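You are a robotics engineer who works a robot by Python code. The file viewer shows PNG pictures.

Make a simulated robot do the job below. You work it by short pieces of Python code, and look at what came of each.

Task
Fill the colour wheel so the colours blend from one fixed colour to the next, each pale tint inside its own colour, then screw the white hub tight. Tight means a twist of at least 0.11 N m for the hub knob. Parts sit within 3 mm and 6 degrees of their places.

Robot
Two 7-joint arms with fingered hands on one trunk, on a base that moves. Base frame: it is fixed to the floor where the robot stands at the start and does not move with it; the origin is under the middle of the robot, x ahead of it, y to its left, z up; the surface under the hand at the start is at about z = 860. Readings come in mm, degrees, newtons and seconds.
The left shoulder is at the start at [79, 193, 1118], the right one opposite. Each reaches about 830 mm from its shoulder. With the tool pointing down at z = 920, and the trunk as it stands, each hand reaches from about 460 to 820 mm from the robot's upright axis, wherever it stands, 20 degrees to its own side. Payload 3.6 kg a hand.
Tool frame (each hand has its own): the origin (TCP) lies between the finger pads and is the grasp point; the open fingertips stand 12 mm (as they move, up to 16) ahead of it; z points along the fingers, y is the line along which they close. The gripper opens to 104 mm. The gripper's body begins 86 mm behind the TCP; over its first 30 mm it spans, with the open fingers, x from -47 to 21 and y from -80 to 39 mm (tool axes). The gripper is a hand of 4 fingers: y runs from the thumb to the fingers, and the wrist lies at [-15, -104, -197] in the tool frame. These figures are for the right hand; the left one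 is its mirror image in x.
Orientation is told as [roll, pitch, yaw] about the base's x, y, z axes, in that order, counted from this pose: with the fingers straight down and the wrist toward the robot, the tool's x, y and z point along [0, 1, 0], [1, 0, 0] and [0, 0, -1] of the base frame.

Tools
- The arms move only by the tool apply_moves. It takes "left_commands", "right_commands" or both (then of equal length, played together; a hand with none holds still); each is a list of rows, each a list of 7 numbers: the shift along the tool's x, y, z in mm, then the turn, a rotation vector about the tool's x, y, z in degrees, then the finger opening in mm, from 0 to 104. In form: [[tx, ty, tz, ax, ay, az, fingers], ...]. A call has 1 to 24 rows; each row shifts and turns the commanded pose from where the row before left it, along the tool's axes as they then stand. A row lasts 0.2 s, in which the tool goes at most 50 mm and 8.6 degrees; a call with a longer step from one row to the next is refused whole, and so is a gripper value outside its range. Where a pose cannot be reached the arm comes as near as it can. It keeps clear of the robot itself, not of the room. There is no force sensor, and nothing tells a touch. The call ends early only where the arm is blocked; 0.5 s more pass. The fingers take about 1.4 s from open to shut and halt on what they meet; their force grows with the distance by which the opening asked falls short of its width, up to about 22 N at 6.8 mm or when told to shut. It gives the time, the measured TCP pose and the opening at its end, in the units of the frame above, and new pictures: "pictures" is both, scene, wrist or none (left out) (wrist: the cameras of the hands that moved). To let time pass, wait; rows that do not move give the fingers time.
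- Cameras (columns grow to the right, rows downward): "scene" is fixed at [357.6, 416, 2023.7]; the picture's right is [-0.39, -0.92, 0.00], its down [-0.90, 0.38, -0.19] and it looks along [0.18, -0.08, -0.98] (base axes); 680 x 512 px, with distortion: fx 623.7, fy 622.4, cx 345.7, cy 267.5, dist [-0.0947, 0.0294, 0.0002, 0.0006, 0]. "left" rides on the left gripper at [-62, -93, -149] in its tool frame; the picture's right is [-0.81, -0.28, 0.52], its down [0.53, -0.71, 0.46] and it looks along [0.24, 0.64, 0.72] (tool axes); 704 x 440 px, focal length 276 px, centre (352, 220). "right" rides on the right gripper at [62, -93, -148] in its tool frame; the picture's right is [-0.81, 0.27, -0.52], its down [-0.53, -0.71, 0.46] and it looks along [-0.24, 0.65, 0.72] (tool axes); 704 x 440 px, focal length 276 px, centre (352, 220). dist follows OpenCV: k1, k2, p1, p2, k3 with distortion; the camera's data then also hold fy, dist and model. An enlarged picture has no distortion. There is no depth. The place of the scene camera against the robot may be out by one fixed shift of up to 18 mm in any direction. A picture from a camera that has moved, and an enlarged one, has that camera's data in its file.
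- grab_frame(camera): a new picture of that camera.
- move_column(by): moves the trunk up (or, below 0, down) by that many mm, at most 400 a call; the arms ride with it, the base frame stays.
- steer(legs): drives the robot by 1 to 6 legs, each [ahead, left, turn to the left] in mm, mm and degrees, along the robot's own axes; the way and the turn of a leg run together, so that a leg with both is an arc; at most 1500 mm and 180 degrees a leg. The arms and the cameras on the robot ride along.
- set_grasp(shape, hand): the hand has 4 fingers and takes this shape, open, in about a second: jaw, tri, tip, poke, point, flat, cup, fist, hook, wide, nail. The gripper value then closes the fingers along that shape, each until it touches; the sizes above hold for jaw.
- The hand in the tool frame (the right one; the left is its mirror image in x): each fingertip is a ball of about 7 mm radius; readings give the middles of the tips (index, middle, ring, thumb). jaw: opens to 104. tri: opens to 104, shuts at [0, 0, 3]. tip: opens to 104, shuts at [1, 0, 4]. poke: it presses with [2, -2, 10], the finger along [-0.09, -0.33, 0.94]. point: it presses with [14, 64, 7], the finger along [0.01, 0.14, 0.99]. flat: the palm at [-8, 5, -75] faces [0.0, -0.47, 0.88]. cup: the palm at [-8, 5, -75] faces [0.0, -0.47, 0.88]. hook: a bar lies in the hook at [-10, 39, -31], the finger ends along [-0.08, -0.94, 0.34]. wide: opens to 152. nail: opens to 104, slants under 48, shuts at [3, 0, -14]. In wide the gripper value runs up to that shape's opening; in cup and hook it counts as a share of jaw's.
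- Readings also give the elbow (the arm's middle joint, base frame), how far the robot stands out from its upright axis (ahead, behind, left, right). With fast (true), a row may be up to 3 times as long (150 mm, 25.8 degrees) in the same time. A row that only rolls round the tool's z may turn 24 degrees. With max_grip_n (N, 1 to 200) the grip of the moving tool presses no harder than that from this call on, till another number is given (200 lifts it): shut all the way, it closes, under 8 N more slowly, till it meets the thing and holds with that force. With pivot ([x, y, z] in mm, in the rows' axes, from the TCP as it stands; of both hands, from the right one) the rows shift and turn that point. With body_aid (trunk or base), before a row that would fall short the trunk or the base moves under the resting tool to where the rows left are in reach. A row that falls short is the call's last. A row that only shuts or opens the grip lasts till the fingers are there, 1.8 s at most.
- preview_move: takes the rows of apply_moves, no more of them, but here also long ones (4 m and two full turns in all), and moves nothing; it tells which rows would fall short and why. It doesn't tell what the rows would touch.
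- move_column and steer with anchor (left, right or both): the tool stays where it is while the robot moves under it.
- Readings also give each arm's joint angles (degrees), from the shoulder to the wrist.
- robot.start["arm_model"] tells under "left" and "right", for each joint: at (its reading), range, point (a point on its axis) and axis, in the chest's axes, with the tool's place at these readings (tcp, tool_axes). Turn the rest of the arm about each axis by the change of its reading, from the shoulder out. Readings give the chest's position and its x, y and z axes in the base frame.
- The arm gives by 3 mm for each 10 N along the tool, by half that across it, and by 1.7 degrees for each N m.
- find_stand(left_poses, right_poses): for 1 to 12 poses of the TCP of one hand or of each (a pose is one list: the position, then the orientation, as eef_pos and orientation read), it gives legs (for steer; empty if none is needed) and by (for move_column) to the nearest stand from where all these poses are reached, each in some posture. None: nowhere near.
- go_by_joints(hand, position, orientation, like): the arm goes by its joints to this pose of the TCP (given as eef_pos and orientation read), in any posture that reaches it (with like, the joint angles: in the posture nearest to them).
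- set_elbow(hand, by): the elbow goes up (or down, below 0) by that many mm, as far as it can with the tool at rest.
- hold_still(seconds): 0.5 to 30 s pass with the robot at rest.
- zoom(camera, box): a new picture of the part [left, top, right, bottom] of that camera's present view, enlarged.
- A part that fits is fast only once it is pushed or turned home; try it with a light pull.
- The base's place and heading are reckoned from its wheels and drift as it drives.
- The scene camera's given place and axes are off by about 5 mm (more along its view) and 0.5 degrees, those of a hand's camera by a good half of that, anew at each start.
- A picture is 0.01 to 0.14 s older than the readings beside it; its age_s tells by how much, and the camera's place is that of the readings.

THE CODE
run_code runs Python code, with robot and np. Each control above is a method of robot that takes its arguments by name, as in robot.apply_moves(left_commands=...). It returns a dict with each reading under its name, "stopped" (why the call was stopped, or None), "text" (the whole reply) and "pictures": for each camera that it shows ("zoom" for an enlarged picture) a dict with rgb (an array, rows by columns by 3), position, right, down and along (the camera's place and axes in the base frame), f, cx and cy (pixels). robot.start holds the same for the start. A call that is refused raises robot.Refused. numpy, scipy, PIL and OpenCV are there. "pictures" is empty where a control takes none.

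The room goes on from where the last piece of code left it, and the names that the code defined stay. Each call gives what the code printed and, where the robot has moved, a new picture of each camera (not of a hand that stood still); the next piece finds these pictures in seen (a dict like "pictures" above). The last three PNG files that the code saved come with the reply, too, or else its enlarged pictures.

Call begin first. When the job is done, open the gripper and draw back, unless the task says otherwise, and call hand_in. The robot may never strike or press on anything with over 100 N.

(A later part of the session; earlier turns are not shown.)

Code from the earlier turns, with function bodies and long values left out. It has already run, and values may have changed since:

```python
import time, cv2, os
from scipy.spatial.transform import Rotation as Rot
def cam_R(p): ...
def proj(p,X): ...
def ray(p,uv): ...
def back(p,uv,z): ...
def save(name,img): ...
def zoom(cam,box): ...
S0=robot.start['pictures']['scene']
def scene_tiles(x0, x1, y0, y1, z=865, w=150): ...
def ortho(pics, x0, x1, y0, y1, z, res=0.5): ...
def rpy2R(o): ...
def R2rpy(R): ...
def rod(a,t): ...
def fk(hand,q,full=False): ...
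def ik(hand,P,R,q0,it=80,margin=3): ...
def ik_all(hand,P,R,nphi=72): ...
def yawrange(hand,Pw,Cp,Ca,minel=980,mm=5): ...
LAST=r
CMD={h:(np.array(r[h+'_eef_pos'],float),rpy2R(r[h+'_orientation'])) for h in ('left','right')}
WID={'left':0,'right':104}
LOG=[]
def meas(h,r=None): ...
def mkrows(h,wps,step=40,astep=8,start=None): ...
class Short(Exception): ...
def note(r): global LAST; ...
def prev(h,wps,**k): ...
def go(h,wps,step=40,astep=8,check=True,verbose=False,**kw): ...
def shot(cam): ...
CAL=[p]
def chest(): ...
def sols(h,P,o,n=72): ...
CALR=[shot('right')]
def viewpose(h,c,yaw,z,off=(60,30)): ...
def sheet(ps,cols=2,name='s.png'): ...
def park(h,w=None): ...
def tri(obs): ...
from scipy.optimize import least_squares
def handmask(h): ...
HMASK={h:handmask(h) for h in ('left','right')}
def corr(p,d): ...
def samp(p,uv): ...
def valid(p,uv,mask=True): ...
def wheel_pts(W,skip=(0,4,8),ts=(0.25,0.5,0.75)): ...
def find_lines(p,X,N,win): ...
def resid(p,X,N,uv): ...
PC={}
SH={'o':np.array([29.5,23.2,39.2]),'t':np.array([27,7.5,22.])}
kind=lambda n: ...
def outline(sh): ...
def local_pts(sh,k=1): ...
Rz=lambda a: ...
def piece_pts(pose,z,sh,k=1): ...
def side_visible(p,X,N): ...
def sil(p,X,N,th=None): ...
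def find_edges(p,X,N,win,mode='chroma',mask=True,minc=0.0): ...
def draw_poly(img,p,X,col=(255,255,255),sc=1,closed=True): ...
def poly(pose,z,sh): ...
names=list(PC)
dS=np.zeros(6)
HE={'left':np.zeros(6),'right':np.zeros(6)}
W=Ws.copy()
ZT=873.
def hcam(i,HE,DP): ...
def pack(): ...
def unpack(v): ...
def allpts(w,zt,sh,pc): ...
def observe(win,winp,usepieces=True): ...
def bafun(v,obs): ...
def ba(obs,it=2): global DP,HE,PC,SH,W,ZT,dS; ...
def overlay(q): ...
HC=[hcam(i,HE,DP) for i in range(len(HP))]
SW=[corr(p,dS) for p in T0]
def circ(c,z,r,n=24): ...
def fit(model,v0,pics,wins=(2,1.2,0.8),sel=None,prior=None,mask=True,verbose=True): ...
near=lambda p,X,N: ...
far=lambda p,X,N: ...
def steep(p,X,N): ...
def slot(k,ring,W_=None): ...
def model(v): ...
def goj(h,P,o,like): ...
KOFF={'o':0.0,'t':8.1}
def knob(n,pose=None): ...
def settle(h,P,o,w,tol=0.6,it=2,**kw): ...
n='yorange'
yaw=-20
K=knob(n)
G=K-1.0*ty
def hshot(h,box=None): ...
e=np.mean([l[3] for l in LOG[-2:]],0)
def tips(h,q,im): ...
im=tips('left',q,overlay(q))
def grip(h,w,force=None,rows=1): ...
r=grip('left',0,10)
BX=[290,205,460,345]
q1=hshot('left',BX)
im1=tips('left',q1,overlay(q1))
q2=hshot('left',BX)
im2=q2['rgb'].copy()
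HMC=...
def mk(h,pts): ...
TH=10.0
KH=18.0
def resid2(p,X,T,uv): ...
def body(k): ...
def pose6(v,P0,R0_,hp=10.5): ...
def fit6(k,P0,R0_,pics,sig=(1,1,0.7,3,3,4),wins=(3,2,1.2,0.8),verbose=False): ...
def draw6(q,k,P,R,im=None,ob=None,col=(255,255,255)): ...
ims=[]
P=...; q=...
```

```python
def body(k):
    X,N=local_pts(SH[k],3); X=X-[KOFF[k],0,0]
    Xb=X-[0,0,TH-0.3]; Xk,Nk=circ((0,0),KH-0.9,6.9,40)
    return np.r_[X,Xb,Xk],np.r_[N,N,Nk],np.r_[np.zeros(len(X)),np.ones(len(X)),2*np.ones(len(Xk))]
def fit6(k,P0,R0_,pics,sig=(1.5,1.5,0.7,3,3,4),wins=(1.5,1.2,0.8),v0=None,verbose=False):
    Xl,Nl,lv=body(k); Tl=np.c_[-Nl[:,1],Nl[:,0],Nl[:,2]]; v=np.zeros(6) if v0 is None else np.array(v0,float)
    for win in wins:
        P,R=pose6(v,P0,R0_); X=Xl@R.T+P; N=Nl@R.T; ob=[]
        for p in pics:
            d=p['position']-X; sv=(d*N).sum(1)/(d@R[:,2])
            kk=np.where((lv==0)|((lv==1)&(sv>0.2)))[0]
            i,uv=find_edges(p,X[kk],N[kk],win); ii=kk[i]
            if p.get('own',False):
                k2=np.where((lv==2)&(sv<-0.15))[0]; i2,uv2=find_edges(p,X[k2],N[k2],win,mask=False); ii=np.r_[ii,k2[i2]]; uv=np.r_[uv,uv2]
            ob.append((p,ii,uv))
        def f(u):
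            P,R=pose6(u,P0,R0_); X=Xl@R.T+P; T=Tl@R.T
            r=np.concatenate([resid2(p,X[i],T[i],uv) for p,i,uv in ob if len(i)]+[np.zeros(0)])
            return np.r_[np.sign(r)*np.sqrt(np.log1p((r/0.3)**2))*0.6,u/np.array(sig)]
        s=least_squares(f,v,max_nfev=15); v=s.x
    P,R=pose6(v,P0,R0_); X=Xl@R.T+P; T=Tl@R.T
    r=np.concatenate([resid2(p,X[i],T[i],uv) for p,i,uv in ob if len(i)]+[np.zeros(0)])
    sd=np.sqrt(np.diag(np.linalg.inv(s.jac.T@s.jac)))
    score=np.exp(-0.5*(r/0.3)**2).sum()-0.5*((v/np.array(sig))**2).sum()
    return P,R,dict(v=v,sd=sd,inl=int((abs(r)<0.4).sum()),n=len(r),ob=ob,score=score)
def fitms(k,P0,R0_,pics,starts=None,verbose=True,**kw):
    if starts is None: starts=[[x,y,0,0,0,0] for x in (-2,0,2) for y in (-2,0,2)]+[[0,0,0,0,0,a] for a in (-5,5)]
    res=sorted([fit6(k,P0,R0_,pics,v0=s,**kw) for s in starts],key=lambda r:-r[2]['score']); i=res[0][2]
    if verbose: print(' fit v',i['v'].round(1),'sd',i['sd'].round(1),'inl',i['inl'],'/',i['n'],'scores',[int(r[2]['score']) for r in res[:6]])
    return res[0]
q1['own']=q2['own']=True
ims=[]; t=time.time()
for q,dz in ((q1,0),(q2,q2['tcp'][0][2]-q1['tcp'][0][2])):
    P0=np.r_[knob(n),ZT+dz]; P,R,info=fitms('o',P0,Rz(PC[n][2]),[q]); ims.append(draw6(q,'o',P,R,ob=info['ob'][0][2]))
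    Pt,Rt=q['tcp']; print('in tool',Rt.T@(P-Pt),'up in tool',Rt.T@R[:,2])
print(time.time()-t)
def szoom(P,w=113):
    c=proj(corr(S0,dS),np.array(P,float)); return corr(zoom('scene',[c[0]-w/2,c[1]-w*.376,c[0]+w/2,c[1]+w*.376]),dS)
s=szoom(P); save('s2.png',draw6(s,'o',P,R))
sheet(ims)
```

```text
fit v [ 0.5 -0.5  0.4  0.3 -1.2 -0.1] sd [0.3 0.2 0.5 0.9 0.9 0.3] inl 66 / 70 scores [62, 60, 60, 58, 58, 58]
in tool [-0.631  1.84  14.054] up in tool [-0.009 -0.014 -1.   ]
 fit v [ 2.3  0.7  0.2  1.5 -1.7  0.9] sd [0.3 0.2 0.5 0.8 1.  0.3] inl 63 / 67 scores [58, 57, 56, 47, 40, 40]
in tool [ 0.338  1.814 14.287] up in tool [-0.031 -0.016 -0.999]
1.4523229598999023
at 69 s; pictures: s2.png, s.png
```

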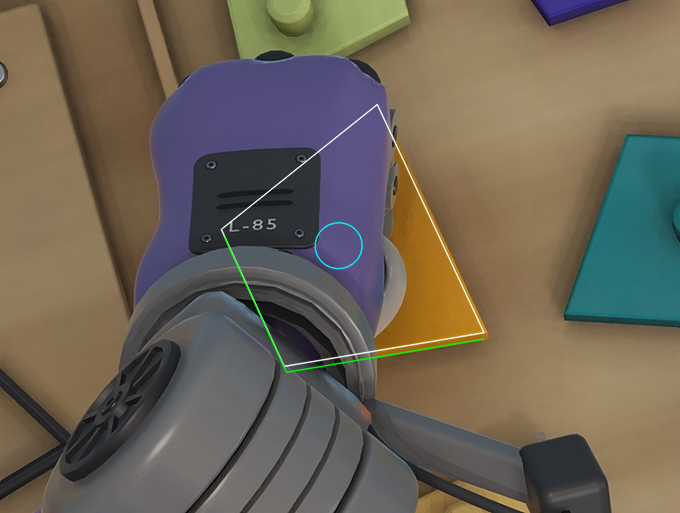

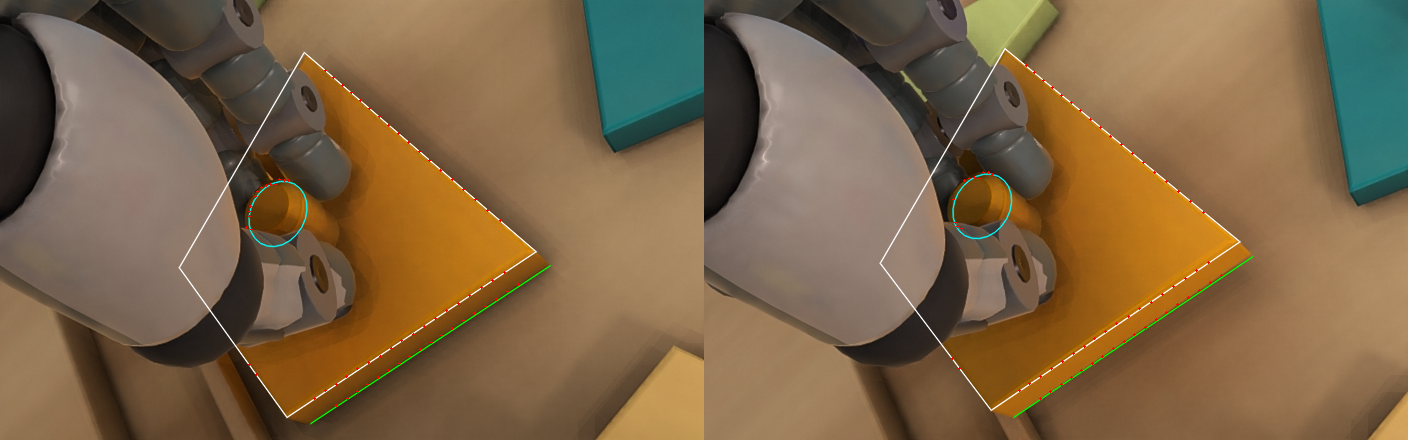

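```python
ORDER=['red','rorange','orange','yorange','yellow','ygreen','green','teal','blue','indigo','violet','magenta']
ZW=883.7
PZ={n:ZT for n in names}
FILLED={(0,'o'),(4,'o'),(8,'o')}
def slot_of(n): return slot(ORDER.index(n.replace('t_','')),kind(n))
for nm in ('red','yellow','blue'):
    v=fit(lambda v:piece_pts(v[:3],ZW,SH['o'],2),slot_of(nm),SW,wins=(1.5,1,0.8)); print(nm,v-slot_of(nm)); PC[nm]=v; PZ[nm]=ZW
def wheel_pts2():
    cx,cy,z,th,R1,R2,R3=W; X=[];N=[]
    V=lambda R,a: np.array([cx+R*np.cos(np.radians(a)),cy+R*np.sin(np.radians(a)),z]); F=lambda k,r:(k%12,r) in FILLED
    for k in range(12):
        a0=th-30*k+15; a1=a0-30; segs=[]
        if not F(k,'t') and not F(k-1,'t'): segs.append((V(R1,a0),V(R2,a0)))
        if not F(k,'o') and not F(k-1,'o'): segs.append((V(R2,a0),V(R3,a0)))
        if not F(k,'o') and not F(k,'t'): segs.append((V(R2,a0),V(R2,a1)))
        if not F(k,'o'): segs.append((V(R3,a0),V(R3,a1)))
        for A,B in segs:
            d=(B-A)/np.linalg.norm(B-A)
            for t in (0.25,0.42,0.58,0.75): X.append(A+(B-A)*t); N.append([-d[1],d[0],0])
    return np.array(X).reshape(-1,3),np.array(N).reshape(-1,3)
def locate(p,exclude=(),heldP=None,verbose=False):
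    """refine a hand picture's pose against the known things; returns correction"""
    Xw,Nw=wheel_pts2(); a=[piece_pts(PC[m],PZ[m],SH[kind(m)]) for m in PC if m not in exclude]
    Xp=np.concatenate([x[0] for x in a]); Np=np.concatenate([x[1] for x in a])
    def keep(X):
        ok=np.linalg.norm(X-p['position'],axis=1)<400
        if heldP is not None:
            d=X-p['position']; Y=p['position']+d*((heldP[2]-p['position'][2])/d[:,2])[:,None]
            ok&=np.linalg.norm(Y-heldP,axis=1)>58
        return ok
    k=keep(Xw); Xw,Nw=Xw[k],Nw[k]; k=keep(Xp); Xp,Np=Xp[k],Np[k]; d=np.zeros(6)
    for win in (2.2,1.2):
        q=corr(p,d); i,uv=find_lines(q,Xw,Nw,2.5) if len(Xw) else (np.zeros(0,int),np.zeros((0,2)))
        kk=np.where(~side_visible(q,Xp,Np))[0] if win>2 else np.arange(len(Xp))
        j,uv2=find_edges(q,Xp[kk],Np[kk],win); j=kk[j]
        X=np.r_[Xw[i],Xp[j]]; N=np.r_[Nw[i],Np[j]]; U=np.r_[uv,uv2]; wt=np.r_[np.ones(len(i)),0.6*np.ones(len(j))]
        def f(u):
            r=resid(corr(p,u),X,N,U); return np.r_[np.sign(r)*np.sqrt(np.log1p((r/0.4)**2))*wt,u/[.8,.8,.8,.2,.2,.2]]
        s=least_squares(f,d,max_nfev=15); d=s.x
    if verbose: print(' locate',d.round(2),len(i),len(j),np.median(abs(resid(corr(p,d),X,N,U))).round(2))
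    return d
CAMT={}
for h,L in (('left',CAL),('right',CALR)):
    ts=[];Rs=[]
    for p in L:
        q=corr(p,HE[h]); Pt,Rt=p['tcp']; ts.append(Rt.T@(q['position']-Pt)); Rs.append(Rt.T@cam_R(q).T)
    CAMT[h]=(np.median(ts,0),Rot.from_matrix(Rs).mean().as_matrix()); print(h,CAMT[h][0],np.std(ts,0))
def look(h,exclude=(),held=False,verbose=False):
    """full picture and zoom, both located; 'tcp' is the TCP as the camera tells it"""
    f=shot(h); z=zoom(h,BX if h=='left' else [704-BX[2],BX[1],704-BX[0],BX[3]])
    for k in ('position','right','down','along'): z[k]=f[k]
    f=corr(f,HE[h]); z=corr(z,HE[h]); Pt,Rt=meas(h)
    d=locate(f,exclude,Pt+Rt[:,2]*18 if held else None,verbose); f=corr(f,d); z=corr(z,d)
    Rt=cam_R(f).T@CAMT[h][1].T; Pt=f['position']-Rt@CAMT[h][0]
    f['tcp']=z['tcp']=(Pt,Rt); z['hand']=h+'c' if held else h; z['own']=True
    return f,z
def overlay(q,exclude=()):
    im=q['rgb'].copy()
    for m in PC:
        if m in exclude: continue
        X=poly(PC[m],PZ[m],SH[kind(m)])
        if np.all((X-q['position'])@q['along']>50): draw_poly(im,q,X)
    return im
HELD={}
def held_fit(h,n,z,verbose=True,wide=True,extra=()):
    Pt,Rt=z['tcp']; p,Rr=HELD[h]
    P,R,info=fitms(kind(n),Pt+Rt@p,Rt@Rr,[z]+list(extra),verbose=verbose,starts=None if wide else [[0]*6,[1.5,0,0,0,0,0],[-1.5,0,0,0,0,0],[0,1.5,0,0,0,0],[0,-1.5,0,0,0,0]])
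    return P,R,info
Pt,Rt=q1['tcp']; HELD['left']=(np.array([0,1.5,14.2]),Rt.T@Rz(PC[n][2]))
f,z=look('left',(n,),True,True); P,R,info=held_fit('left',n,z); Pt,Rt=z['tcp']; print(Pt,meas('left')[0],CMD['left'][0],'in tool',Rt.T@(P-Pt),Rt.T@R[:,2])
save('s2.png',draw6(s,'o',P,R))
```

```text
[723.6  645.53  -6.31] 100 0.03
red [-0.146 -0.06   0.096]
[ 522.97  557.93 -126.39] 56 0.07
yellow [-0.142 -0.019  0.014]
[547.38 775.44 113.74] 51 0.03
blue [-0.154 -0.078  0.144]
left [ -61.91   -90.972 -148.739] [0.852 0.598 0.855]
right [  60.953  -92.529 -147.777] [1.174 0.836 0.72 ]
 locate [ 1.14 -0.05  0.34  0.01  0.07 -0.08] 9 127 0.14
 fit v [ 0.8 -0.9  0.2  1.2 -1.5  0.7] sd [0.3 0.2 0.5 0.8 1.  0.3] inl 62 / 67 scores [59, 59, 57, 57, 56, 56]
[632.845 398.717 923.658] [633.9 398.8 925. ] [633.168 399.151 923.55 ] in tool [-0.293  2.701 14.03 ] [-0.027 -0.013 -1.   ]
at 69 s; pictures: s2.png
```

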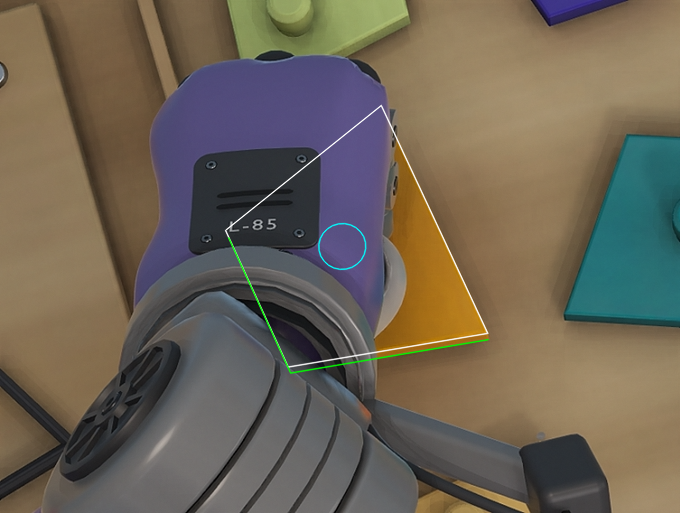

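```python
def yawof(R): return np.degrees(np.arctan2(R[1,0],R[0,0]))
wrap=lambda a:(a+180)%360-180
def aim(h,n,P,R,target,ztop,tiltgain=0.0):
    """commanded pose that takes the measured piece (P,R) to the target pose; aligns the middle of its underside"""
    Pc,Rc=CMD[h]; k=kind(n)
    dyaw=wrap(target[2]-yawof(R)); ax=np.cross(R[:,2],[0,0,1]); 
    D=Rz(dyaw)@Rot.from_rotvec(ax*tiltgain).as_matrix()
    b=P+R@np.array([-KOFF[k]*0.4,0,-TH]); a=np.radians(target[2])
    bt=np.r_[knob(n,target)-KOFF[k]*0.4*np.array([np.cos(a),np.sin(a)]),ztop-TH]
    return bt+D@(Pc-b),R2rpy(D@Rc),bt-b,dyaw
HELD['left']=(Rt.T@(P-Pt),Rt.T@R)
tg=slot_of(n); Pn,on,_,_=aim('left',n,P,R,tg,ZW+15); print(tg,Pn,on)
Pc=CMD['left'][0]
go('left',[([Pc[0],Pc[1],950],R2rpy(CMD['left'][1]),0),([Pn[0],Pn[1],950],on,0,30),(Pn,on,0,12)],verbose=True)
f,z=look('left',(n,),True,True); P,R,info=held_fit('left',n,z); print(aim('left',n,P,R,tg,ZW+15),R[:,2])
def drawslot(im,q,n,tg,z=None,col=(255,0,255)):
    draw_poly(im,q,poly(tg,ZW-TH if z is None else z,SH[kind(n)]),col); return im
save('s.png',drawslot(draw6(z,kind(n),P,R,ob=info['ob'][0][2]),z,n,tg))
```

```text
[584.031 534.074 -96.404] [581.831 535.814 912.609] [  0.      0.    -27.987]
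left at [581.8 535.8 912.6] [  0.   0. -28.] err [-0.2  0.2 -0.3] [0.2 0.2 0.1] w 6.7 q [88.6, 51.3, -50.7, 119.1, 56.5, -79.8, 34.7]
 locate [ 0.85  0.03 -0.88 -0.03  0.03 -0.12] 13 91 0.14
 fit v [ 0.2 -0.   0.4  0.4  1.8 -1. ] sd [0.3 0.2 0.5 0.8 1.1 0.3] inl 62 / 69 scores [56, 56, 56, 55, 55, 55]
(array([581.981, 534.979, 911.224]), array([  0.   ,   0.   , -26.799]), array([ 0.169, -0.792, -1.384]), np.float64(1.1876326132571648)) [ 0.009 -0.025  1.   ]
at 71 s; pictures: scene, left, s.png
```

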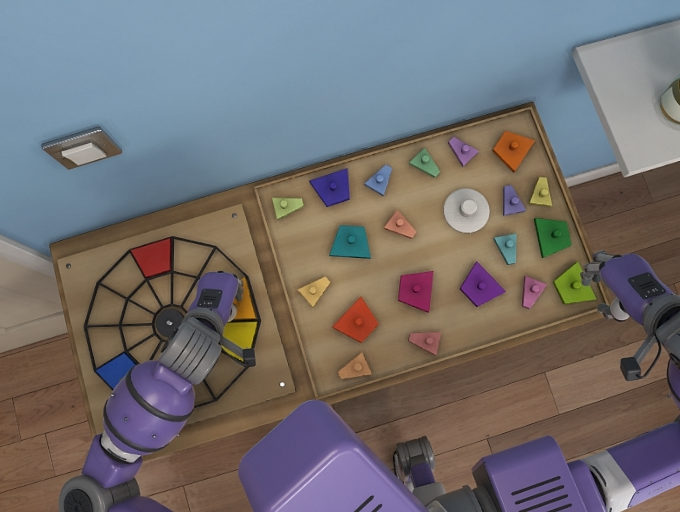

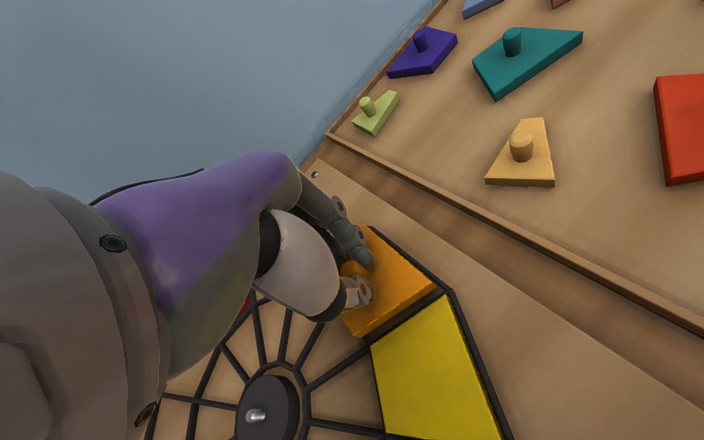

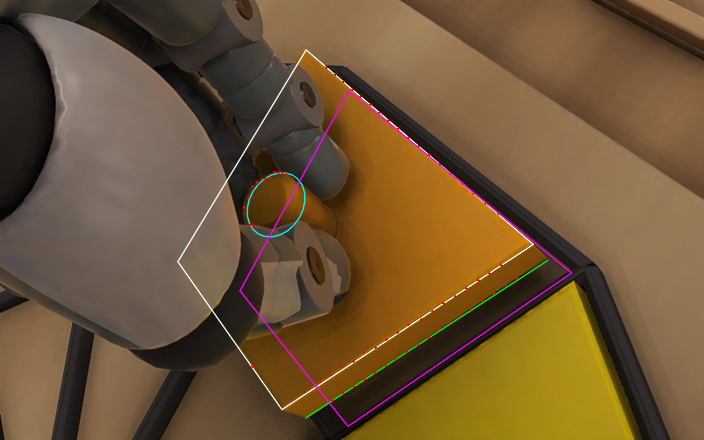

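```python
def upd(h,P,R,z):
    Pt,Rt=z['tcp']; p0,R0_=HELD[h]; p=Rt.T@(P-Pt); p[2]=0.5*(p[2]+p0[2])
    Rr=Rt.T@R; up=Rr[:,2]; Rr=Rot.from_rotvec(0.5*np.cross(up,[0,0,-1])).as_matrix()@Rr
    HELD[h]=(p,Rr)
ims=[]
for hov in (5,-0.5):
    upd('left',P,R,z)
    Pn,on,_,_=aim('left',n,P,R,tg,ZW+hov)
    go('left',[(Pn,on,0,4)],verbose=True)
    f,z=look('left',(n,),True,True); P,R,info=held_fit('left',n,z,wide=False); print(aim('left',n,P,R,tg,ZW+hov)[2:],R[:,2])
    ims.append(drawslot(draw6(z,kind(n),P,R,ob=info['ob'][0][2]),z,n,tg))
sheet(ims)
```

```text
left at [582.  535.  901.2] [  0.    0.  -26.8] err [-1.8 -0.3 -0.5] [ 0.1  0.  -0.2] w 5.5 q [87.2, 51.1, -51.4, 119.4, 54.3, -79.1, 36.0]
 locate [ 0.18  0.9   0.16 -0.08  0.01 -0.06] 10 89 0.13
 fit v [-0.2  0.1  0.4 -0.3 -0.2 -0. ] sd [0.3 0.2 0.5 0.8 1.  0.3] inl 61 / 72 scores [59, 59, 59, 58, 57]
(array([0.869, 0.488, 1.431]), np.float64(0.15443455128303185)) [ 0.003 -0.009  1.   ]
left at [582.8 535.5 897.2] [  0.    0.  -26.6] err [ 1.  -0.6  0.6] [0.1 0.2 0.1] w 5.1 q [86.8, 51.0, -51.5, 119.1, 53.6, -78.8, 36.4]
 locate [ 0.29  0.18  0.1  -0.01 -0.    0.02] 9 91 0.14
 fit v [-0.6  0.3  0.   1.6  0.2 -0.9] sd [0.3 0.2 0.5 0.8 1.1 0.3] inl 63 / 72 scores [56, 54, 54, 53, 50]
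(array([ 0.032, -0.535, -0.782]), np.float64(0.5109484686252017)) [ 0.006 -0.032  0.999]
at 73 s; pictures: scene, left, s.png
```

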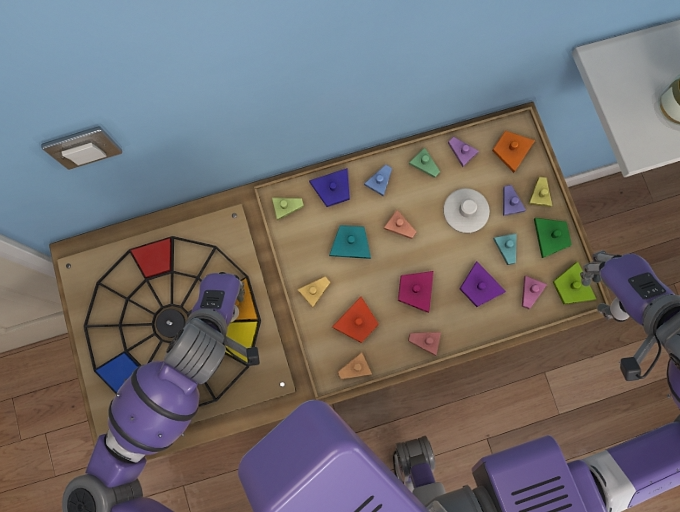

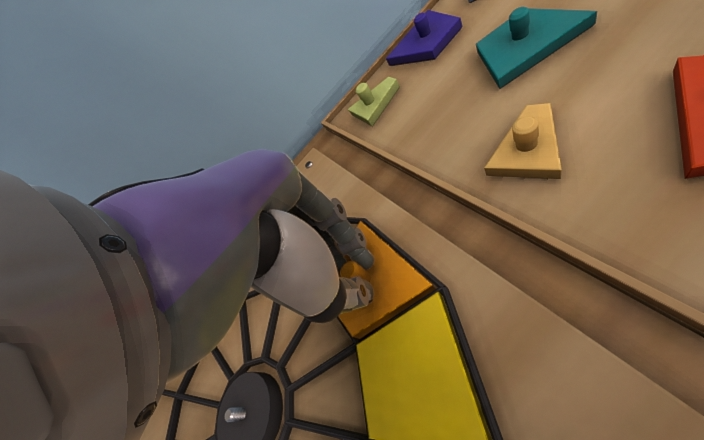

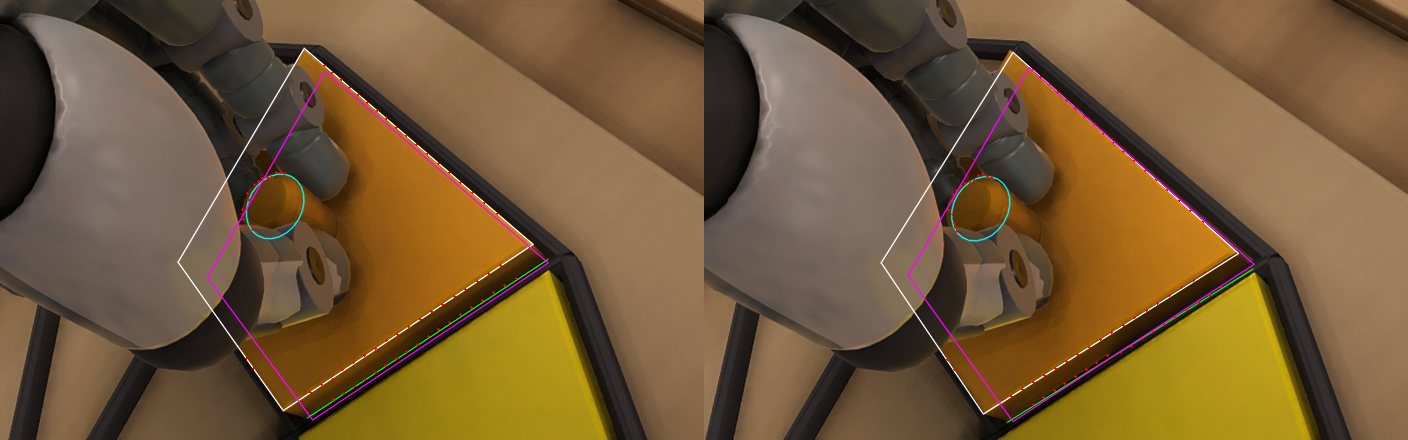

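```python
grip('left',22)
Pc,Rc=CMD['left']; o=R2rpy(Rc)
go('left',[(Pc+[0,0,20],o,22,10),(Pc+[0,0,45],o,22)])
def viewfit(h,n,pose,ztop,f,box=None):
    X=poly(pose,ztop,SH[kind(n)]*1.5); uv=proj(corr(f,np.zeros(6)),X); lo=uv.min(0); hi=uv.max(0)
    z=zoom(h,[max(0,lo[0]),max(0,lo[1]),min(704,hi[0]),min(440,hi[1])])
    for k in ('position','right','down','along'): z[k]=f[k]
    z['hand']=h; z['own']=True; return z
f,_=look('left',(n,),False,True); z=viewfit('left',n,tg,ZW,f)
go('left',[([560,790,990],[0,0,-6],28)],verbose=True)
s=szoom(np.r_[tg[:2],ZW])
P,R,info=fitms('o',np.r_[knob(n,tg),ZW],Rz(tg[2]),[z,s],sig=(2,2,2,4,4,4),starts=[[0]*6,[1,0,0,0,0,0],[-1,0,0,0,0,0],[0,1,0,0,0,0],[0,-1,0,0,0,0]]); print(P-np.r_[knob(n,tg),ZW],R[:,2],wrap(yawof(R)-tg[2]))
save('s.png',draw6(z,'o',P,R,ob=info['ob'][0][2])); save('s2.png',s['rgb'])
```

```text
locate [-0.11  1.34  0.07 -0.04 -0.01 -0.13] 31 102 0.12
left at [560. 790. 990.] [ 0.  0. -6.] err [0.  0.6 0.4] [-0.2  0.1 -0.2] w 28.3 q [80.3, 91.1, -36.3, 114.0, 80.9, -67.3, 25.3]
 fit v [-0.  -0.9  3.1  0.4  1.3  0. ] sd [0.2 0.2 0.5 0.8 0.5 0.2] inl 117 / 132 scores [108, 108, 108, 95, 67]
[-0.25  -0.825  3.061] [ 0.023 -0.006  1.   ] 0.0065701844276304655
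at 78 s; pictures: scene, left, s.png, s2.png
```

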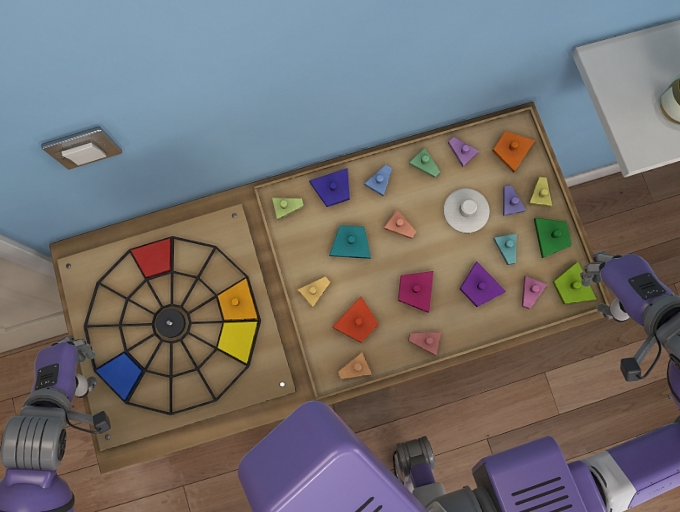

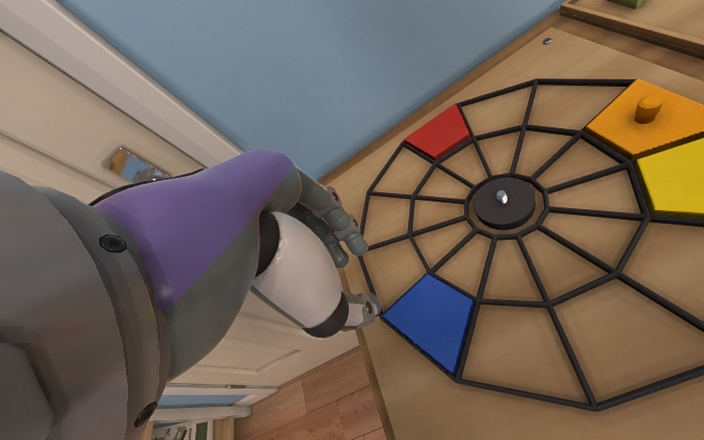

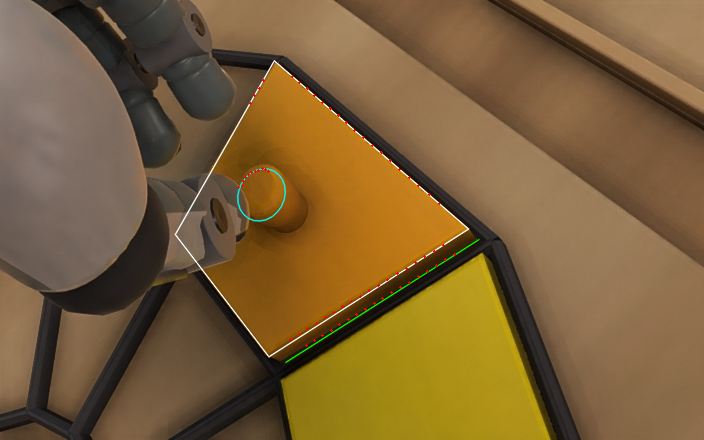

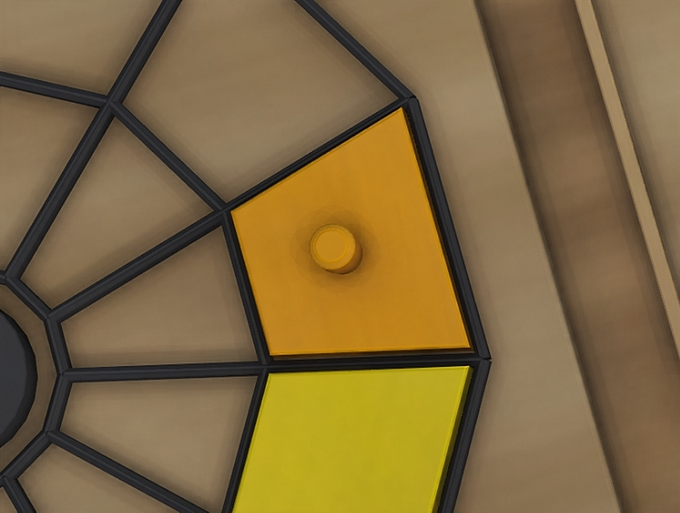

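```python
f2,_=look('left',(n,),False,True); z2=zoom('left',[575,70,704,200])
for k in ('position','right','down','along'): z2[k]=f2[k]
z2['hand']='left'; z2['own']=True
P0=np.r_[knob(n,tg),ZW]
sheet([z['rgb'],draw6(z,'o',P0,Rz(tg[2])),z2['rgb'],draw6(z2,'o',P0,Rz(tg[2]),im=overlay(z2,(n,)))])
P,R,info=fitms('o',P0,Rz(tg[2]),[z,z2,s],sig=(2,2,2,4,4,4),starts=[[0]*6,[1,0,0,0,0,0],[-1,0,0,0,0,0],[0,1,0,0,0,0],[0,-1,0,0,0,0]]); print(P-P0,R[:,2],wrap(yawof(R)-tg[2]))
```

```text
locate [ 0.68  0.58 -1.58 -0.09  0.08 -0.01] 116 48 0.07
 fit v [ 0.3 -0.4 -0.4 -0.2 -0.2  0.2] sd [0.1 0.1 0.1 0.2 0.3 0.2] inl 174 / 211 scores [170, 170, 168, 166, 165]
[ 0.317 -0.473 -0.384] [-0.003  0.003  1.   ] 0.15416600854177887
at 78 s; pictures: s.png
```

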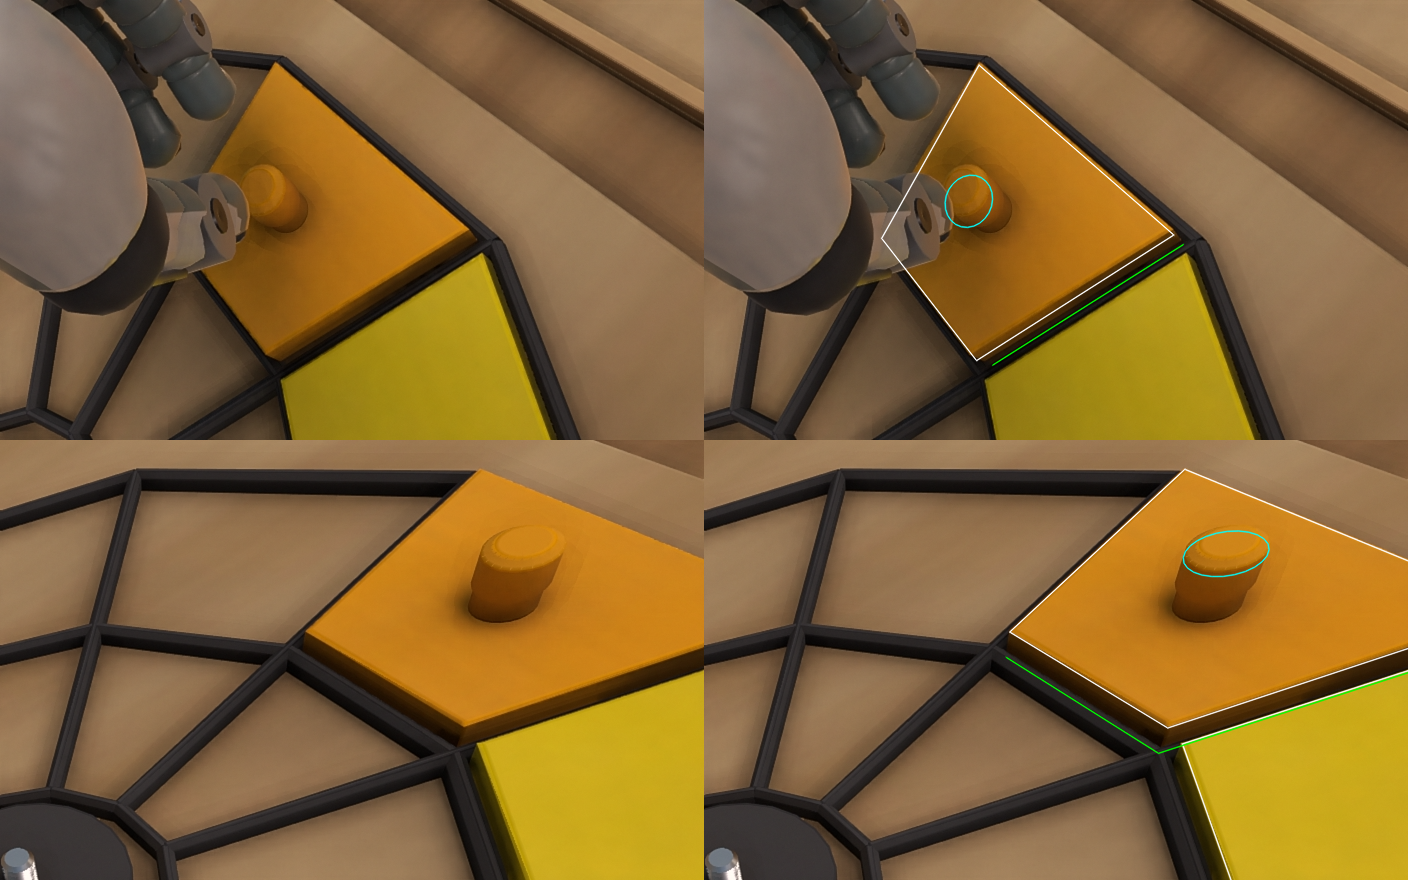

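```python
PC[n]=np.r_[P[:2],yawof(R)]; PZ[n]=ZW; FILLED.add((3,'o'))
g=np.stack(np.meshgrid(np.arange(704.),np.arange(440.)),-1)+0.5
B=np.clip(samp(f,proj(f,back(z,g,ZW))),0,255).astype(np.uint8)
zz=dict(z); zz['rgb']=B
sheet([overlay(z),overlay(zz)]); print(f['age_s'],z['age_s'])
```

```text
0.138 0.138
at 78 s; pictures: s.png
```

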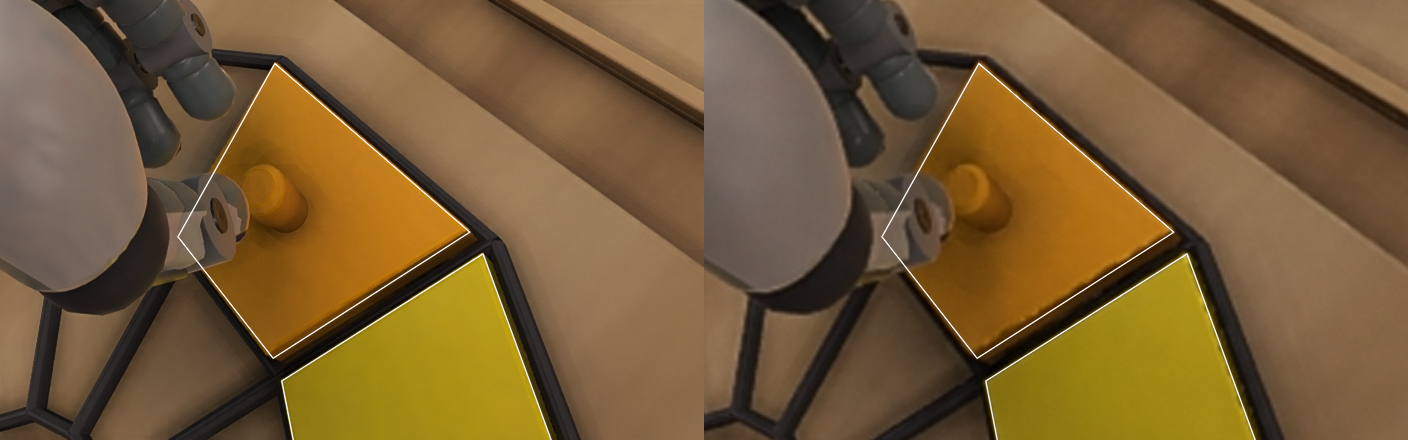

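```python
S0c=corr(S0,dS); TA=np.radians(W[3]); ex=np.array([np.cos(TA),np.sin(TA),0]); ey=np.array([-np.sin(TA),np.cos(TA),0])
for su in [(42,144),(104,127),(122,150),(70,169)]:
    for hu in [(83,76),(196,149),(242,86)]:
        X,e=tri([(S0c,su),(HC[4],hu)])
        if e.max()<6: print(su,hu,X,e,'xt',X@ex)
X,e=tri([(S0c,(573.5,47.5)),(HC[14],(487,62)),(HC[15],(469,127))]); print('shelf',X,e,X@ex,X@ey)
Y=back(S0c,np.array([622,175.]),X[2]); print(Y,Y@ex,Y@ey)
X,e=tri([(S0c,(255.5,186.5)),(HC[13],(326,173)),(HC[11],(312,91)),(HC[2],(391,96))]); print('tray corner',X,e,X@ex)
for m in names: print(m,(np.r_[knob(m),0]@ex).round(0),(np.r_[knob(m),0]@ey).round(0),round(wrap(slot_of(m)[2]-PC[m][2])),end=' | ')
```

```text
(42, 144) (83, 76) [ 824.9  660.4 1234. ] [0.3 0.3] xt 746.0871561183847
(122, 150) (242, 86) [ 815.1  577.7 1147.6] [0. 0.] xt 745.573157061503
(70, 169) (196, 149) [ 818.1  659.3 1149.7] [0.5 0.5] xt 739.4522933959231
shelf [ 733.2 -175.  1049.1] [4.5 1.9 6. ] 748.1448342227426 -92.12245668578927
[ 495.453 -144.146 1049.1  ] 508.43945179824203 -87.9807229304618
tray corner [778.1 419.1 872. ] [3.4 3.  1.3 2.3] 726.4952355388892
indigo 682.0 361.0 88 | yorange 521.0 595.0 0 | teal 572.0 360.0 -9 | rorange 422.0 392.0 -60 | magenta 449.0 273.0 144 | violet 418.0 157.0 125 | orange 659.0 5.0 81 | green 469.0 -11.0 99 | ygreen 367.0 -11.0 -66 | t_ygreen 675.0 460.0 124 | t_blue 669.0 273.0 -11 | t_green 681.0 178.0 152 | t_violet 679.0 97.0 -146 | t_rorange 577.0 264.0 -67 | t_yorange 501.0 455.0 156 | t_indigo 553.0 43.0 -85 | t_yellow 552.0 -17.0 85 | t_teal 478.0 81.0 156 | t_orange 345.0 418.0 23 | t_red 351.0 281.0 120 | t_magenta 384.0 64.0 70 |
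at 78 s; pictures: none, as the robot has not moved
```

```python
SPH=np.array([[-9,22,3,9],[9,22,3,9],[0,-22,3,10],[-10,28,-45,15],[10,28,-45,15],[30,24,-60,17],[-8,22,-85,18],[28,20,-85,20],[10,-20,-110,42],[15,-60,-140,45],[15,-104,-197,52],[-62,-93,-149,30]],float)
def clear_pts(C,r):
    xt=C@ex; yt=C@ey; z=C[:,2]
    wall=np.where((z>1100)&(C[:,1]>520)&(C[:,1]<720),725,745)-xt-r
    d=np.c_[np.maximum(505-xt,0),np.maximum(yt+86,0),np.maximum(np.maximum(1020-z,z-1052),0)]
    shelf=np.linalg.norm(d,axis=1)-r
    d=np.c_[np.maximum(505-xt,0),np.maximum(yt+120,0),np.maximum(np.maximum(850-z,z-1200),0)]
    return min(wall.min(),shelf.min(),(np.linalg.norm(d,axis=1)-r).min())
def hand_clear(h,P,R):
    S=SPH.copy()
    if h=='right': S[:,0]*=-1
    return clear_pts(S[:,:3]@R.T+P,S[:,3])
def arm_clear(h,P,R,E):
    w=P+R@np.array([15 if h=='left' else -15,-104,-197]); t=np.linspace(0,1,6)[:,None]
    return clear_pts(w+(E-w)*t,np.full(6,55.))
def quality(h,P,yaw,zl=55):
    P=np.array(P,float); R=rpy2R([0,0,yaw]); qs=[]
    if min(hand_clear(h,P+[0,0,d],R) for d in (0,zl/2,zl))<7: return -1
    for d in (0,zl):
        Q,E,m=sols(h,P+[0,0,d],[0,0,yaw],48)
        ok=(Q[:,5]<0)&(Q[:,0]>30)&(Q[:,1]<125)&(E[:,2]>985)&(E[:,2]<1200)
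        ok=[i for i in np.where(ok)[0] if arm_clear(h,P+[0,0,d],R,E[i])>25]
        qs.append(m[ok].max() if len(ok) else -1)
    return min(qs)
YS=np.arange(-150,151,10)
def qrow(h,P): return ''.join(('|' if y==0 else '')+('.' if q<3 else 'o' if q<10 else '#') for y,q in ((y,quality(h,P,y)) for y in YS))
print(' '*11+'left'.ljust(34)+'right'.ljust(34)+'slot(left)')
for m in names:
    print(m.ljust(10),qrow('left',np.r_[knob(m),889]),' ',qrow('right',np.r_[knob(m),889]),' ',qrow('left',np.r_[knob(m,slot_of(m)),897]),round(slot_of(m)[2]),round(wrap(slot_of(m)[2]-PC[m][2])))
for xt,yt in ((500,430),(500,360),(550,400),(450,400)):
    P=xt*ex+yt*ey+[0,0,889]; print(str((xt,yt)).ljust(10),qrow('left',P),' ',qrow('right',P))
```

```text
left                              right                             slot(left)
indigo     .........######|##o.............   ........#######|#######.........   ...o###########|##########oooo## 84 88
yorange    ###############|#####ooo........   ..........oo###|#############...   ###############|#####ooo........ -96 0
teal       ...############|#####oo.........   ..ooooo########|##############..   ###############|ooooooooo....... 144 -9
rorange    ###############|##ooo........oo#   o.o.......oo#oo|oooo############   ......#########|##########...... -36 -60
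magenta    ###############|##oo............   o........o#oooo|oo##############   .......o#######|#########....... 24 144
violet     ...oo#####oo...|................   ......ooooo...o|oo##############   ......#########|############.... 54 125
orange     ...............|................   .......########|................   ...############|#######ooo.o.o.. -66 81
green      ...............|................   ###############|######..........   ############oo.|.......o........ 174 99
ygreen     ...............|................   oo....###oo####|##########oo....   ###########oo..|....oo.......... -156 -66
t_ygreen   .......########|######..........   .........o#####|#######o........   ###############|ooo###o......... -156 124
t_blue     ..........oooo.|................   .......########|########........   ###############|########o....... 114 -11
t_green    ...............|................   ........#######|######..........   ###############|oooo###o........ 174 152
t_violet   ...............|................   ........#######|#####...........   ...############|##########ooooo. 54 -146
t_rorange  .....##########|oo..............   .oo.ooo########|##############..   ...############|########ooo..... -36 -67
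t_yorange  ###############|#####ooo.......o   .......ooo#####|################   ###############|######oo........ -96 156
t_indigo   ...............|................   ##o############|###.............   oo#############|########oo.oo.oo 84 -85
t_yellow   ...............|................   ###############|................   ###############|#####o.o........ -126 85
t_teal     ...............|................   ....oo#########|########...###oo   ###############|#######o........ 144 156
t_orange   #######oo.....o|oo.........oo###   o#oo........o..|.......oo#######   .##############|#######ooo...... -66 23
t_red      ###############|ooo.............   o..............|......oo########   ....###########|#########oo..... -6 120
t_magenta  ...............|................   ......oooo..ooo|##############oo   ....###########|#########ooo.... 24 70
(500, 430) ###############|####ooo.o.....oo   o.....o.ooo####|################
(500, 360) ###############|#####oooo.......   .......ooo#####|################
(550, 400) o##############|######ooo.......   ..oooooo#o#####|###############o
(450, 400) ###############|###ooo.......ooo   o.........oo###|################
at 78 s; pictures: none, as the robot has not moved
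```

```python
IMS=[]
def curyaw(h): return R2rpy(CMD[h][1])[2]
def recent_err(h,k=2): return np.mean([l[3] for l in LOG if l[0]==h][-k:],0)
ZTR=952
def travel(h,xy,yaw,w=None,z=ZTR,via=()):
    w=WID[h] if w is None else w; Pc,Rc=CMD[h]; wps=[]
    if Pc[2]<z-3: wps.append(([Pc[0],Pc[1],z],R2rpy(Rc),WID[h],25))
    for v in via: wps.append((v[0],[0,0,v[1]],w))
    wps.append(([xy[0],xy[1],z],[0,0,yaw],w))
    rows,poses=mkrows(h,wps)
    c=min(hand_clear(h,*p) for p in poses)
    if c<5: raise Short('clearance %.0f'%c)
    return wps
def pick(h,n,yaw,yaw2=None,tg=None,ztg=None,via=()):
    K=knob(n); G=K-1.3*rpy2R([0,0,yaw])[:2,1]; zg=PZ[n]+14.0; o=[0,0,yaw]
    wps=travel(h,G,yaw,27,via=via)
    seq=wps+[(np.r_[G,zg],o,27),(np.r_[G,ZTR],o,27)]
    if tg is not None: seq+=[(np.r_[knob(n,tg),ZTR],[0,0,yaw2],0),(np.r_[knob(n,tg),ztg+14],[0,0,yaw2],0)]
    ok,t=prev(h,seq)
    if not ok: raise Short('plan: '+t)
    go(h,wps,check=False); go(h,[(np.r_[G,zg+24],o,27,20)],check=False)
    f,z=look(h,(n,)); Pt=z['tcp'][0]; e=0.5*(Pt-CMD[h][0])+0.5*recent_err(h,1)
    go(h,[(np.r_[G,zg]-e,o,27,9)],check=False)
    if np.linalg.norm(meas(h)[0]-np.r_[G,zg])>3: print('grasp pose off',meas(h)[0]-np.r_[G,zg]); raise Short('off')
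    r=grip(h,0,8); w=r[h+'_width']
    f,z=look(h,(n,),True); Pt,Rt=z['tcp']; dz=Pt[2]-PZ[n]
    HELD[h]=(np.array([0,1.8,dz]),Rt.T@Rz(PC[n][2]))
    Pc=CMD[h][0]; go(h,[(Pc+[0,0,10],o,0,5),(Pc+[0,0,36],o,0,14)],check=False)
    f,z=look(h,(n,),True); P,R,info=held_fit(h,n,z,verbose=False); Pt,Rt=z['tcp']
    print('pick',n,'w',w,LAST[h+'_width'],'dz',dz.round(1),'fit',info['v'].round(1),'inl',info['inl'],'/',info['n'])
    IMS.append(draw6(z,kind(n),P,R,ob=info['ob'][0][2]))
    if not 3<LAST[h+'_width']<10 or info['inl']<18: raise Short('grasp doubtful')
    upd(h,P,R,z); FILLED.discard((ORDER.index(n.replace('t_','')),kind(n)))
    return P,R
def predicted(h):
    Pc,Rc=CMD[h]; Pc=Pc+recent_err(h,3)*0.5; return Pc+Rc@HELD[h][0],Rc@HELD[h][1]
def place(h,n,tg,ztop,hovs=(14,6.5),press=1.0,via=(),turn=None,release=True):
    P,R=predicted(h); Pn,on,_,dy=aim(h,n,P,R,tg,ztop+hovs[0])
    y1=curyaw(h)+dy
    if turn is not None: y1+=360*round((turn-y1)/360)
    assert abs(y1)<175
    wps=travel(h,Pn[:2],y1,via=via); go(h,wps+[(Pn+[0,0,12],[0,0,y1],0,15),(Pn,[0,0,y1],0,8)],step=32)
    for i,hov in enumerate(list(hovs[1:])+[-press,None]):
        f,z=look(h,(n,),True); P,R,info=held_fit(h,n,z,verbose=False,wide=(i==0))
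        cur=([*hovs,0][i]); _,_,d,dy=aim(h,n,P,R,tg,ztop+cur)
        print('  at',cur,'off',(-d).round(1),'yaw',round(-dy,1),'tilt',np.degrees(R[:2,2]).round(1),'inl',info['inl'],'/',info['n'])
        if hov is None: break
        if info['inl']<15 or np.linalg.norm(d)>5 or abs(dy)>8:
            IMS.append(drawslot(draw6(z,kind(n),P,R,ob=info['ob'][0][2]),z,n,tg,ztop-TH)); raise Short('fit doubtful')
        upd(h,P,R,z); Pn,on,_,_=aim(h,n,P,R,tg,ztop+hov)
        go(h,[(Pn,on,0,4)],check=False)
    IMS.append(drawslot(draw6(z,kind(n),P,R,ob=info['ob'][0][2]),z,n,tg,ztop-TH))
    PC[n]=np.array(tg,float); PZ[n]=ztop
    if release: letgo(h)
def letgo(h):
    grip(h,23); Pc,Rc=CMD[h]; o=R2rpy(Rc)
    go(h,[(Pc+[0,0,20],o,23,10),([Pc[0],Pc[1],ZTR],o,23,25)],check=False)
def flat_fit(n,pics,v0=None,starts=((0,0,0),(1.5,0,0),(-1.5,0,0),(0,1.5,0),(0,-1.5,0))):
    best=None
    for s0 in starts:
        v=(PC[n] if v0 is None else v0)+s0
        try: v=fit(lambda v:piece_pts(v,PZ[n],SH[kind(n)],2),v,pics,wins=(1.5,1,0.7),verbose=False)
        except Exception: continue
        X,N=piece_pts(v,PZ[n],SH[kind(n)],2); sc=0
        for p in pics:
            i,uv=find_edges(p,X,N,0.7)
            if len(i): sc+=np.exp(-0.5*(resid(p,X[i],N[i],uv)/0.25)**2).sum()
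        if best is None or sc>best[1]: best=(v,sc,len(X)*len(pics))
    return best
def zoomat(h,f,n):
    X=poly(PC[n],PZ[n]+4,SH[kind(n)]*1.25+[3,3,3]); uv=proj(f,X); lo=uv.min(0); hi=uv.max(0)
    z=zoom(h,[max(0,lo[0]),max(0,lo[1]),min(704,hi[0]),min(440,hi[1])])
    for k in ('position','right','down','along'): z[k]=f[k]
    z['hand']=h; z['own']=True; return z
def check(ns,h='left',show=True):
    """6-DOF fit of placed pieces from the scene camera and the hand camera as they stand"""
    f,_=look(h,tuple(ns))
    for n in ns:
        tg=slot_of(n); s=szoom(np.r_[tg[:2],ZW]); pics=[s]
        uv=proj(f,np.r_[tg[:2],ZW])
        if valid(f,uv[None])[0]: pics.append(zoomat(h,f,n))
        P0=np.r_[knob(n,tg),ZW]
        P,R,info=fitms(kind(n),P0,Rz(tg[2]),pics,verbose=False,sig=(2,2,2,4,4,4),starts=[[0]*6,[1,0,0,0,0,0],[-1,0,0,0,0,0],[0,1,0,0,0,0],[0,-1,0,0,0,0],[0,0,2,0,0,0]])
        print('CHECK',n,'off',(P-P0).round(1),'yaw',round(wrap(yawof(R)-tg[2]),1),'tilt',np.degrees(R[:2,2]).round(1),'inl',info['inl'],'/',info['n'],len(pics))
        a=np.radians(yawof(R)); PC[n]=np.r_[P[:2]-KOFF[kind(n)]*np.array([np.cos(a),np.sin(a)]),yawof(R)]
        FILLED.add((ORDER.index(n.replace('t_','')),kind(n)))
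        if show: IMS.append(pics[-1]['rgb'] if len(pics)>1 else cv2.resize(s['rgb'][44:469],(704,440)))
def flush(name='s.png'):
    if IMS: sheet(IMS[-6:],name=name)
    if len(IMS)>6: sheet(IMS[-12:-6],name='s0.png')
    IMS.clear()
def direct(n,yaw,via=()):
    tg=slot_of(n); d=wrap(tg[2]-PC[n][2])
    pick('left',n,yaw,yaw+d,tg,ZW,via=via); place('left',n,tg,ZW,turn=yaw+d)
t=time.time()
try:
    direct('teal',-25)
    go('left',travel('left',[540,830],-30,z=980)); check(['teal'])
finally: flush(); print(time.time()-t)
```

```text
pick teal w 17.2 7.3 dz 14.2 fit [-0.6  0.9  0.1  0.4  5.2  3.6] inl 63 / 69
  at 14 off [-1.6  0.4 -0. ] yaw 0.2 tilt [ 3.7 -1. ] inl 61 / 70
  at 6.5 off [-0.1 -0.3  0.5] yaw -2.7 tilt [ 4.1 -0.3] inl 67 / 73
  at 0 off [-0.8 -0.3  2.1] yaw 0.3 tilt [3.  0.8] inl 59 / 68
CHECK teal off [ 0.6 -0.1  0. ] yaw 0.0 tilt [-0.5  0.3] inl 161 / 169 2
38.172919511795044
at 95 s; pictures: scene, left, s.png
```

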